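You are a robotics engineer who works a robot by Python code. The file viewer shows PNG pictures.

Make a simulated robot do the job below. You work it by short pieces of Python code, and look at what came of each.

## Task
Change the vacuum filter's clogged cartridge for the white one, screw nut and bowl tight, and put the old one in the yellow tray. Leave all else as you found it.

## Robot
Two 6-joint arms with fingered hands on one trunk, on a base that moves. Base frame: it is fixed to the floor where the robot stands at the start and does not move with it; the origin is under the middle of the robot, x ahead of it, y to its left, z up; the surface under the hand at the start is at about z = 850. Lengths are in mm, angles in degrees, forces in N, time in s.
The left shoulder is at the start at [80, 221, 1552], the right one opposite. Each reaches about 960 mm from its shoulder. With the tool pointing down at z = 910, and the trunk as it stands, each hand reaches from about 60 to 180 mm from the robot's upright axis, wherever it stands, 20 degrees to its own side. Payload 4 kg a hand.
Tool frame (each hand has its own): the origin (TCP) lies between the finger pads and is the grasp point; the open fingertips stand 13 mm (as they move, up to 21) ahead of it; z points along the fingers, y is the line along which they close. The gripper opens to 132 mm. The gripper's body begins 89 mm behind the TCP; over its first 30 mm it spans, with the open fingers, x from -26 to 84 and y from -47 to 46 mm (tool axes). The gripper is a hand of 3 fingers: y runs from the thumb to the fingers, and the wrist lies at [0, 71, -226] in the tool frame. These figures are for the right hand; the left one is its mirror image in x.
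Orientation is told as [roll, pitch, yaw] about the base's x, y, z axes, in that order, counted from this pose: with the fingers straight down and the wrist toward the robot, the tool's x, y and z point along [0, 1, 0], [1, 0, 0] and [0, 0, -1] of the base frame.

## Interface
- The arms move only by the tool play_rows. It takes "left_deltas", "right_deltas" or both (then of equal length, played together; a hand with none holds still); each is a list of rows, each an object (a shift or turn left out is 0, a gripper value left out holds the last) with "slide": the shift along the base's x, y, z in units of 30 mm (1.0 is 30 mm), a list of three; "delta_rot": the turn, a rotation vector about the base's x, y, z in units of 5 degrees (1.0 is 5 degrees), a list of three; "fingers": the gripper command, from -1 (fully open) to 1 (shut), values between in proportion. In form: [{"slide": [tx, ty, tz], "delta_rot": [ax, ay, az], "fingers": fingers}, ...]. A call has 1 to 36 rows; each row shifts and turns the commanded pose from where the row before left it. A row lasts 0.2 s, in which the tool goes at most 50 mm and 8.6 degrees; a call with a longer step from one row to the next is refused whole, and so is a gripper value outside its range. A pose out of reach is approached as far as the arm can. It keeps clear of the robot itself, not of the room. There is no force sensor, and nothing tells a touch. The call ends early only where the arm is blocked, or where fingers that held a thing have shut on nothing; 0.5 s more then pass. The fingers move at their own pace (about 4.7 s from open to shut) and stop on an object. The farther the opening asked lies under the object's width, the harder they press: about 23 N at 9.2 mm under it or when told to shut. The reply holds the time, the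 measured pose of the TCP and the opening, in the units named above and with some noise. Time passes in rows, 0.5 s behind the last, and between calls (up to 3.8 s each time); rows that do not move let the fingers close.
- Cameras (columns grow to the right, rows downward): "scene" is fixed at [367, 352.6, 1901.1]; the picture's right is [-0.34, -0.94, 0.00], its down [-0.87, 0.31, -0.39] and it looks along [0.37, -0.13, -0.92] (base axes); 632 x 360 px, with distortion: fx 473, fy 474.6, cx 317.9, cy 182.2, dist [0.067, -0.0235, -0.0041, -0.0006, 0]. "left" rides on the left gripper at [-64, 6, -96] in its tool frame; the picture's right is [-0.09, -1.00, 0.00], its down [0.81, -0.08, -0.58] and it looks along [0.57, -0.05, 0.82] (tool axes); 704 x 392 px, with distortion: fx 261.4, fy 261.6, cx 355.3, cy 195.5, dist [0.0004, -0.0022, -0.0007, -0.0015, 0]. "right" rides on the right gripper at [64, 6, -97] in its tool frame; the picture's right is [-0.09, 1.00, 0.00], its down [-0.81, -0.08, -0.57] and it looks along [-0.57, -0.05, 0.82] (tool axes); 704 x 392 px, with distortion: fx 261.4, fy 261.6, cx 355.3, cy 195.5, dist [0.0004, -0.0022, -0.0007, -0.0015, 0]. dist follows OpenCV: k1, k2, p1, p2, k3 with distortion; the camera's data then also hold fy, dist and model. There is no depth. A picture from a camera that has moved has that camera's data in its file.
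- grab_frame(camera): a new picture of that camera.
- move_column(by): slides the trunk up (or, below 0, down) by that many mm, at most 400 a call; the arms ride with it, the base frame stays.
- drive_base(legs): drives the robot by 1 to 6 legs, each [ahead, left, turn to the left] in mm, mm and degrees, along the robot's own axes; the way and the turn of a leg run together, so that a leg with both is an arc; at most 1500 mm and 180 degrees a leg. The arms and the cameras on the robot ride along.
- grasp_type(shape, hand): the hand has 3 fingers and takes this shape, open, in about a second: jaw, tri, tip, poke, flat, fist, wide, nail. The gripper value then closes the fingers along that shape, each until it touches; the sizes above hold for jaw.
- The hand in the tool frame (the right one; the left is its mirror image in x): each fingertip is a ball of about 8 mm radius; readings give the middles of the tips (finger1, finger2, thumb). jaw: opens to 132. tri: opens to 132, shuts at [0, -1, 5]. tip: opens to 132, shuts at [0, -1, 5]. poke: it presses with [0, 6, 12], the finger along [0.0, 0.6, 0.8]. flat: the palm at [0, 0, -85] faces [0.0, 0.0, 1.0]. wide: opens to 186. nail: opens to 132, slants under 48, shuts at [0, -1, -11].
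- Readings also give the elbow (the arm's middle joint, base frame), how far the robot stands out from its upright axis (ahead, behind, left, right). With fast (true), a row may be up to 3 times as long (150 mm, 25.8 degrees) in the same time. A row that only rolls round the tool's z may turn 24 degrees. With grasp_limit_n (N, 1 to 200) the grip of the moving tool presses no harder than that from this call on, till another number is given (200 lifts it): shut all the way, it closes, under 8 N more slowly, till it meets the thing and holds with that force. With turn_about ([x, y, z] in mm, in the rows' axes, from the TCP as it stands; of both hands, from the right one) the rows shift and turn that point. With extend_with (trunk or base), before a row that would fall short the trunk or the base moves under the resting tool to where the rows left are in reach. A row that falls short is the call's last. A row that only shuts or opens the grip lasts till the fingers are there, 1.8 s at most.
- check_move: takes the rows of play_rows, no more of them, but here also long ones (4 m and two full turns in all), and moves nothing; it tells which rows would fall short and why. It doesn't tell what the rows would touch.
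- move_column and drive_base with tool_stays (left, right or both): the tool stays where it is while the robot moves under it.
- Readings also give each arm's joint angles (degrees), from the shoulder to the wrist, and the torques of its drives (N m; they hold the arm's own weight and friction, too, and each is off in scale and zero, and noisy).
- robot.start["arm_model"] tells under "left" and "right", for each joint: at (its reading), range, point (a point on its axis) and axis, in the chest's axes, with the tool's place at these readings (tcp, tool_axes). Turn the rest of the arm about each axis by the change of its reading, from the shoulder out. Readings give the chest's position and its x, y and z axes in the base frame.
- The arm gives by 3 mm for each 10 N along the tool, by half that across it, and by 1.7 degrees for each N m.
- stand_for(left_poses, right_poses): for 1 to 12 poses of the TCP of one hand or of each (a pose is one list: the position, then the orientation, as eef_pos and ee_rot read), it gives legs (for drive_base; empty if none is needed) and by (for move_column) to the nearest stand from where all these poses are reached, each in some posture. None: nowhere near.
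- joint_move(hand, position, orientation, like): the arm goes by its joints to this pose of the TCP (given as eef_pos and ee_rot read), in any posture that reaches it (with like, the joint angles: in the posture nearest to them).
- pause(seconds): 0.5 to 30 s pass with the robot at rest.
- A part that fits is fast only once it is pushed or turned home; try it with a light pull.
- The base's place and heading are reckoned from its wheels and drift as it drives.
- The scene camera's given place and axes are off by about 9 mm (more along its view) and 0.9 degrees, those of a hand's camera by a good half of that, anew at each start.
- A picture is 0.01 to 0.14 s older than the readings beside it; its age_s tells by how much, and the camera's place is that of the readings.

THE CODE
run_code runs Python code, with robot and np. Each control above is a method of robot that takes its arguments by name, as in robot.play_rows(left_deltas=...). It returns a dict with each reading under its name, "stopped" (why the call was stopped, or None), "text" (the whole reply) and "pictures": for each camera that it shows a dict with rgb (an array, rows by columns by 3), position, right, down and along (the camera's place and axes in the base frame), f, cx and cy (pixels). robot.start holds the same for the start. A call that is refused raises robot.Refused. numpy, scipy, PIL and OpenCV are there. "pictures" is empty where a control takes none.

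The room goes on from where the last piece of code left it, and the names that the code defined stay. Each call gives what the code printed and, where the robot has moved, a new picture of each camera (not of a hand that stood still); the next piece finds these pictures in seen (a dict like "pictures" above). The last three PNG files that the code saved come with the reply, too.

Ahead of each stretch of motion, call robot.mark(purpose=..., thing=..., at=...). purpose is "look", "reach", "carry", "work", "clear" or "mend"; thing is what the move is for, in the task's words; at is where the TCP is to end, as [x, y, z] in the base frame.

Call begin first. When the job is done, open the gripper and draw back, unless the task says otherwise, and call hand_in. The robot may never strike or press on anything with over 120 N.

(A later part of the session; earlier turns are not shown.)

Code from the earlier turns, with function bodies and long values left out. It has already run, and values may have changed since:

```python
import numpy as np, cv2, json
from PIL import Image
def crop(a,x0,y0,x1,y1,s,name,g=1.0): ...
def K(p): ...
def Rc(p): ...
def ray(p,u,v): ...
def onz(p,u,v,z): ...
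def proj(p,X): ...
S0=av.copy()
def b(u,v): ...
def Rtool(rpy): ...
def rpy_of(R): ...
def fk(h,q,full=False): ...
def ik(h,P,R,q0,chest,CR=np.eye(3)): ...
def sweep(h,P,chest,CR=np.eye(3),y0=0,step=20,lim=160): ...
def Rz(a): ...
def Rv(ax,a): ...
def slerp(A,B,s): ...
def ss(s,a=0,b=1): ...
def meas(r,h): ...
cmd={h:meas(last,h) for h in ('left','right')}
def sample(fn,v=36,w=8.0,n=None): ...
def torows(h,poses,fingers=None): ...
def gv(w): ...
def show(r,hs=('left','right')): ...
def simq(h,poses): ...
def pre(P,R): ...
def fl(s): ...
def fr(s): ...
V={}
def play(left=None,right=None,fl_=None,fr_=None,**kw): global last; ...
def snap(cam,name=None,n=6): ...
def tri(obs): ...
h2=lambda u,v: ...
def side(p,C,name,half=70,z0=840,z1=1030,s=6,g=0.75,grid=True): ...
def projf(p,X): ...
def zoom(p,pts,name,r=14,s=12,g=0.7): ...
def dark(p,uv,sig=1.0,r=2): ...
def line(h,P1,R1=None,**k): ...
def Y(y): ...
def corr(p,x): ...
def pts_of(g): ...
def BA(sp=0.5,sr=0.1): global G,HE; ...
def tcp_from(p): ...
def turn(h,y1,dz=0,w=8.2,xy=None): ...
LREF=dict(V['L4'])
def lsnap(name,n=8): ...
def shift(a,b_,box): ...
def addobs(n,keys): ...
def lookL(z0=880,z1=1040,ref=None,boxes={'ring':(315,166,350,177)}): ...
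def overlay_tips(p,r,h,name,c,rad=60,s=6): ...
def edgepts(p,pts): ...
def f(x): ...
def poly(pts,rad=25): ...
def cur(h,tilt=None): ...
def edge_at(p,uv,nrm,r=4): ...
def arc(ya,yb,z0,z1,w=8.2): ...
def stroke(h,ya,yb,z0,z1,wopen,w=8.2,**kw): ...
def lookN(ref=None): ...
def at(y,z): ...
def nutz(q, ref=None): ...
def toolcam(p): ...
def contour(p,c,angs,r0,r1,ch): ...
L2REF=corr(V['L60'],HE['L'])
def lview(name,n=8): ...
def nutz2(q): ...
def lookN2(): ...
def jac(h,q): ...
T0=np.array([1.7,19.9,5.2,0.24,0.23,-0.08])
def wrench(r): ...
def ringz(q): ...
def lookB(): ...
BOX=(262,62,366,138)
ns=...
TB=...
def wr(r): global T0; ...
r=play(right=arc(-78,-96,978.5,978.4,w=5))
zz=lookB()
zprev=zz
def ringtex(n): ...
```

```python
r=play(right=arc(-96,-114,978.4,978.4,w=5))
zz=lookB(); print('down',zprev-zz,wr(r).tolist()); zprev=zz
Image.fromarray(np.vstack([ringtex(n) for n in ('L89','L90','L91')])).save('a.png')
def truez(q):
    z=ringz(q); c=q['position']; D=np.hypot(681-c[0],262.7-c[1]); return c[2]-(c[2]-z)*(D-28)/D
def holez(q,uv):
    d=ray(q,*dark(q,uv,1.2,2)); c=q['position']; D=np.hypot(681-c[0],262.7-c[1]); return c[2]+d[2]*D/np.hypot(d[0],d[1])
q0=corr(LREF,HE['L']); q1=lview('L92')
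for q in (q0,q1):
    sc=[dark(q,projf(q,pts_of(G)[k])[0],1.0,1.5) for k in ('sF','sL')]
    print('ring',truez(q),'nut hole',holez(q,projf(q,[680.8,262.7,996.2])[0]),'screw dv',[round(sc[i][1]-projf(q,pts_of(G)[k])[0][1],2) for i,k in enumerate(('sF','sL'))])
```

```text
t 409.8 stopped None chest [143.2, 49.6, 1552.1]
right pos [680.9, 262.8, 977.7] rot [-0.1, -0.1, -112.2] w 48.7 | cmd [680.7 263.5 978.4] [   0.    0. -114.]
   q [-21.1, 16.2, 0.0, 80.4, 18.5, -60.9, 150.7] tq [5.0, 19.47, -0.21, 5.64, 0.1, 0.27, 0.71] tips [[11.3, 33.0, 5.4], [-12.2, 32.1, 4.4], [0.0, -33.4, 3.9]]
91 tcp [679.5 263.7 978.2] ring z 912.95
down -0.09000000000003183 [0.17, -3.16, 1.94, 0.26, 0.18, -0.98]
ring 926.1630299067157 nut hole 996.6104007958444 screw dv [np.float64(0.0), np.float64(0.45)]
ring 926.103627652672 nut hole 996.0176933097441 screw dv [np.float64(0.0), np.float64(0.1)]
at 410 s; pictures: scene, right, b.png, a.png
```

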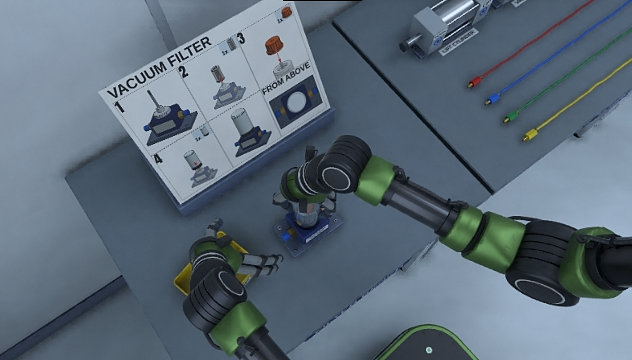

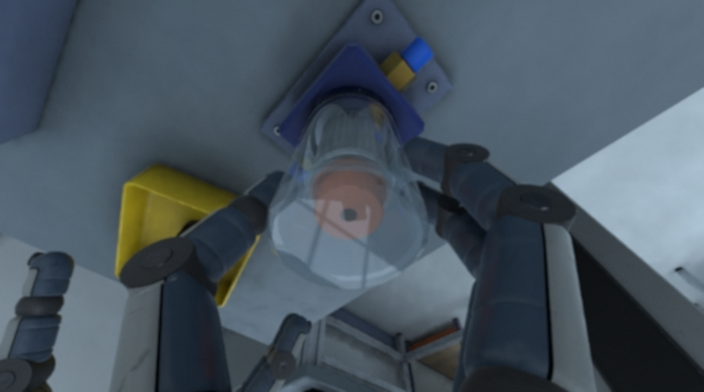

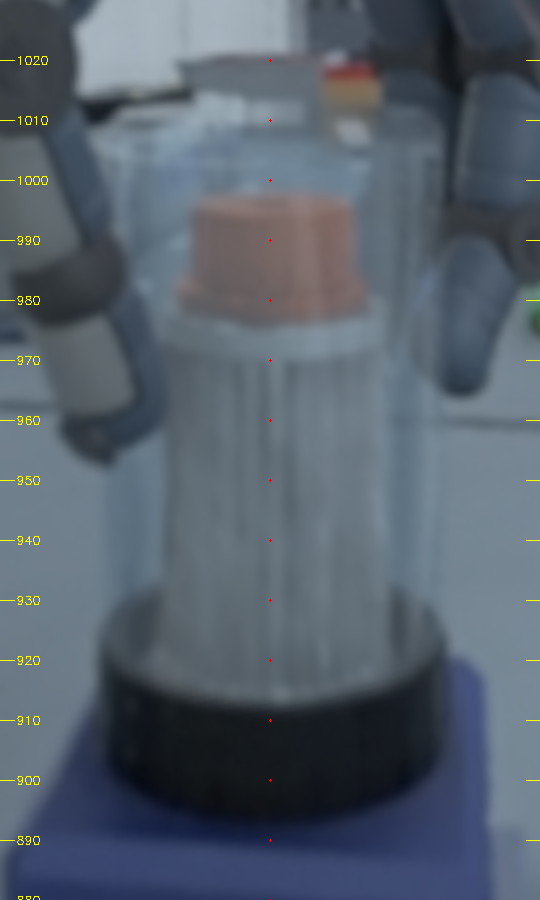

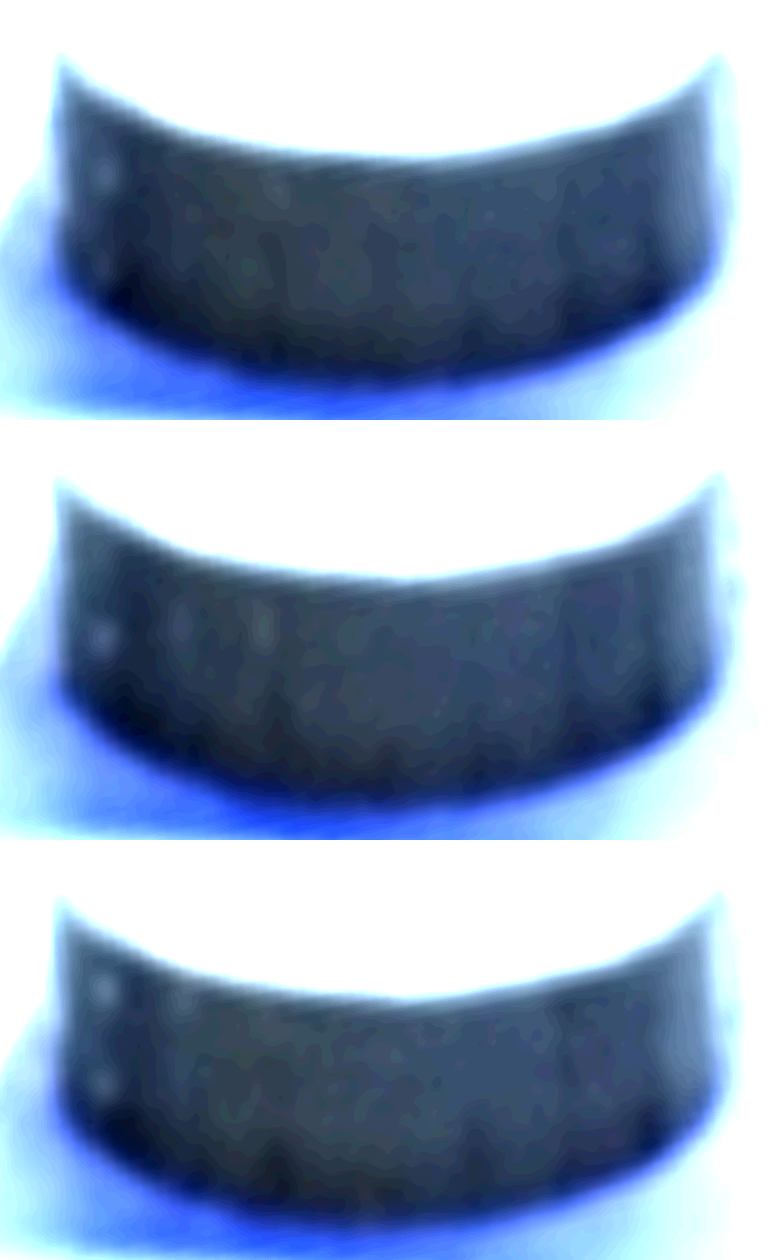

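```python
pr=sample(poly([cur('right'),[680.7,263.5,1075,-112],[600,90,1100,-100]],[35]),v=32)
pl=line('left',[570,420,1075],n=len(pr))
txt=robot.check_move(left_deltas=torows('left',pl),right_deltas=torows('right',pr))['text']; print(txt)
if txt.startswith('every'):
    robot.mark(purpose='clear',thing='bowl',at=[600,90,1100])
    r=play(right=[cmd['right']]+pr,left=[cmd['left']]+pl,fr_={0:gv(78),1:-1})
    p=snap('scene','S9',12)
    crop(np.hstack([S0[170:340,160:400],p['rgb'][170:340,160:400]]),0,0,480,170,3,'a.png',0.75)
    q=corr(snap('left','L99'),HE['L']); side(q,[681,262.7],'b.png',half=70,z0=830,z1=1030,s=4)
```

```text
every row is in reach
left fingertips at the last pose, as now bent (base frame): [[506.0, 382.0, 1063.0], [518.0, 365.0, 1076.0], [632.0, 462.0, 1071.0]]
right fingertips at the last pose, as now bent (base frame): [[606.0, 55.0, 1094.0], [583.0, 61.0, 1094.0], [606.0, 122.0, 1095.0]]
t 413.6 stopped None chest [141.0, 49.6, 1552.2]
left pos [569.2, 418.3, 1073.5] rot [33.3, -0.1, -144.0] w 130.9 | cmd [ 570.  420. 1075.] [  33.    0. -144.]
   q [11.4, -1.4, 0.0, 112.4, 24.5, -66.8, -164.8] tq [-1.08, 12.25, 0.31, 5.39, 0.6, 0.43, 0.14] tips [[-12.2, 74.3, 5.8], [12.0, 73.4, 5.0], [-0.3, -74.5, 3.9]]
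right pos [601.9, 91.0, 1099.2] rot [-0.1, -0.1, -100.2] w 131.5 | cmd [ 600.   90. 1100.] [   0.    0. -100.]
   q [-5.8, -2.5, 0.0, 124.7, 30.9, -94.6, 137.4] tq [1.31, 12.53, -0.91, 4.51, 0.38, -0.01, 0.03] tips [[12.5, 73.3, 5.7], [-11.7, 74.2, 5.4], [0.4, -75.1, 4.3]]
at 414 s; pictures: scene, right, left, a.png, b.png
```

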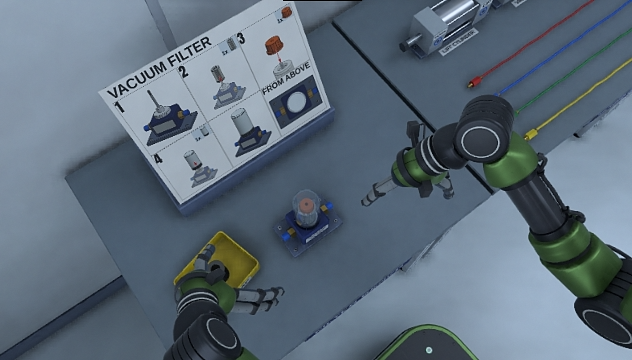

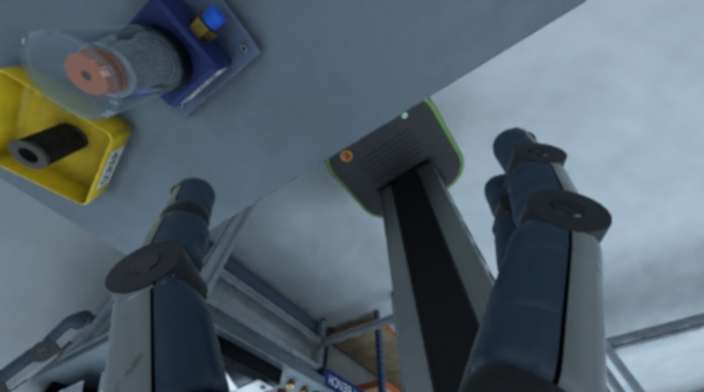

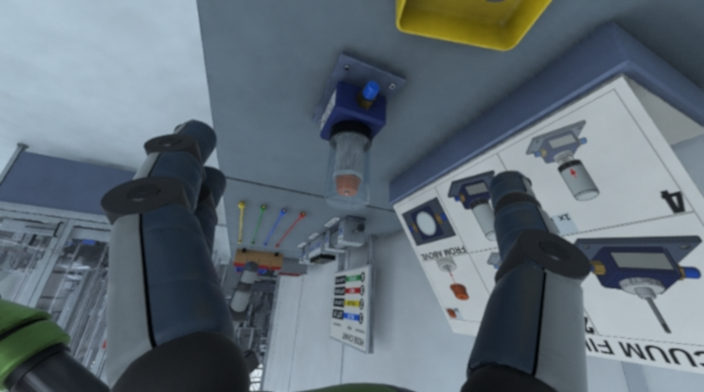

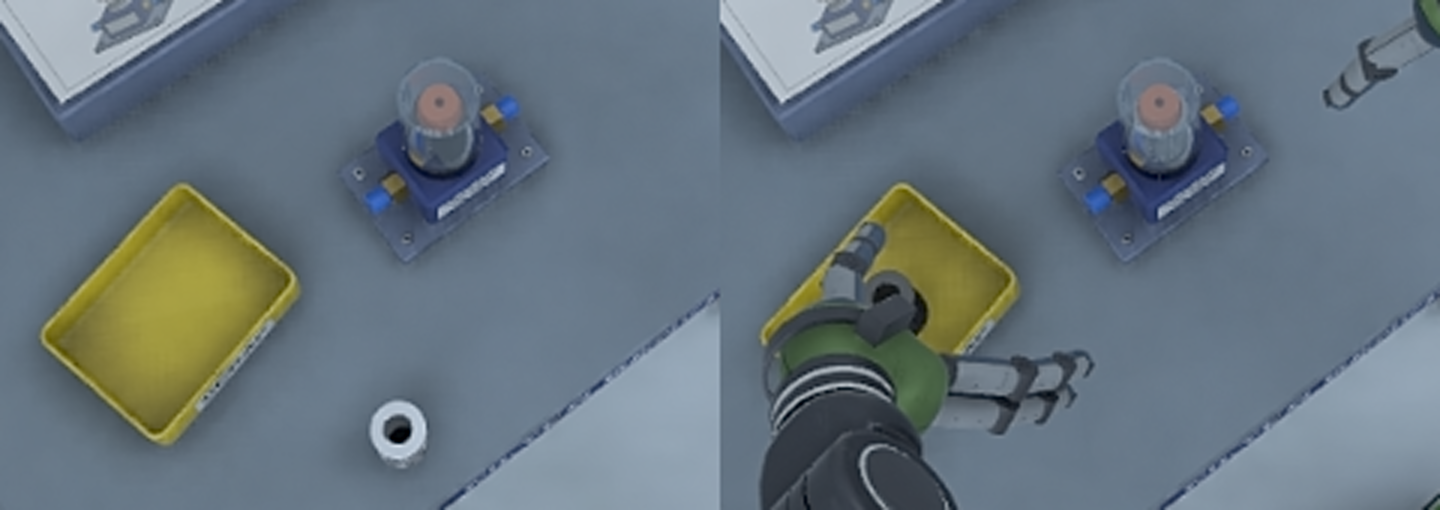

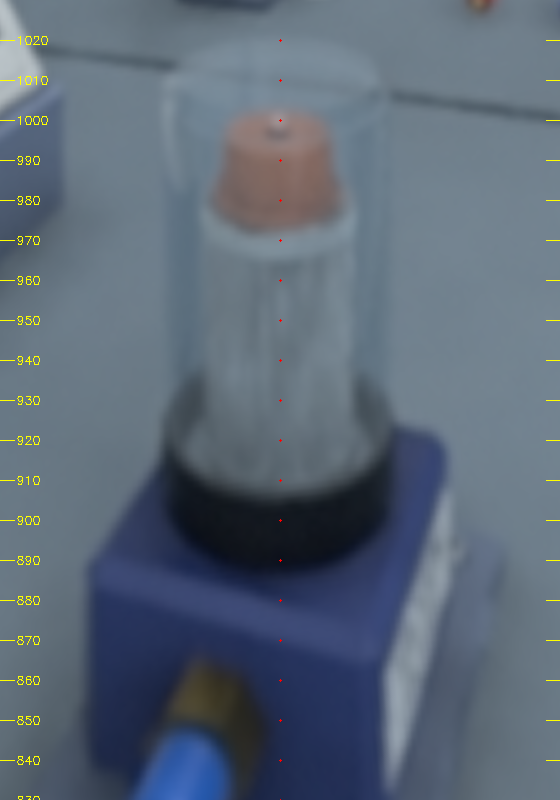

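Request:
hand_in()

```text
Handed in.
```

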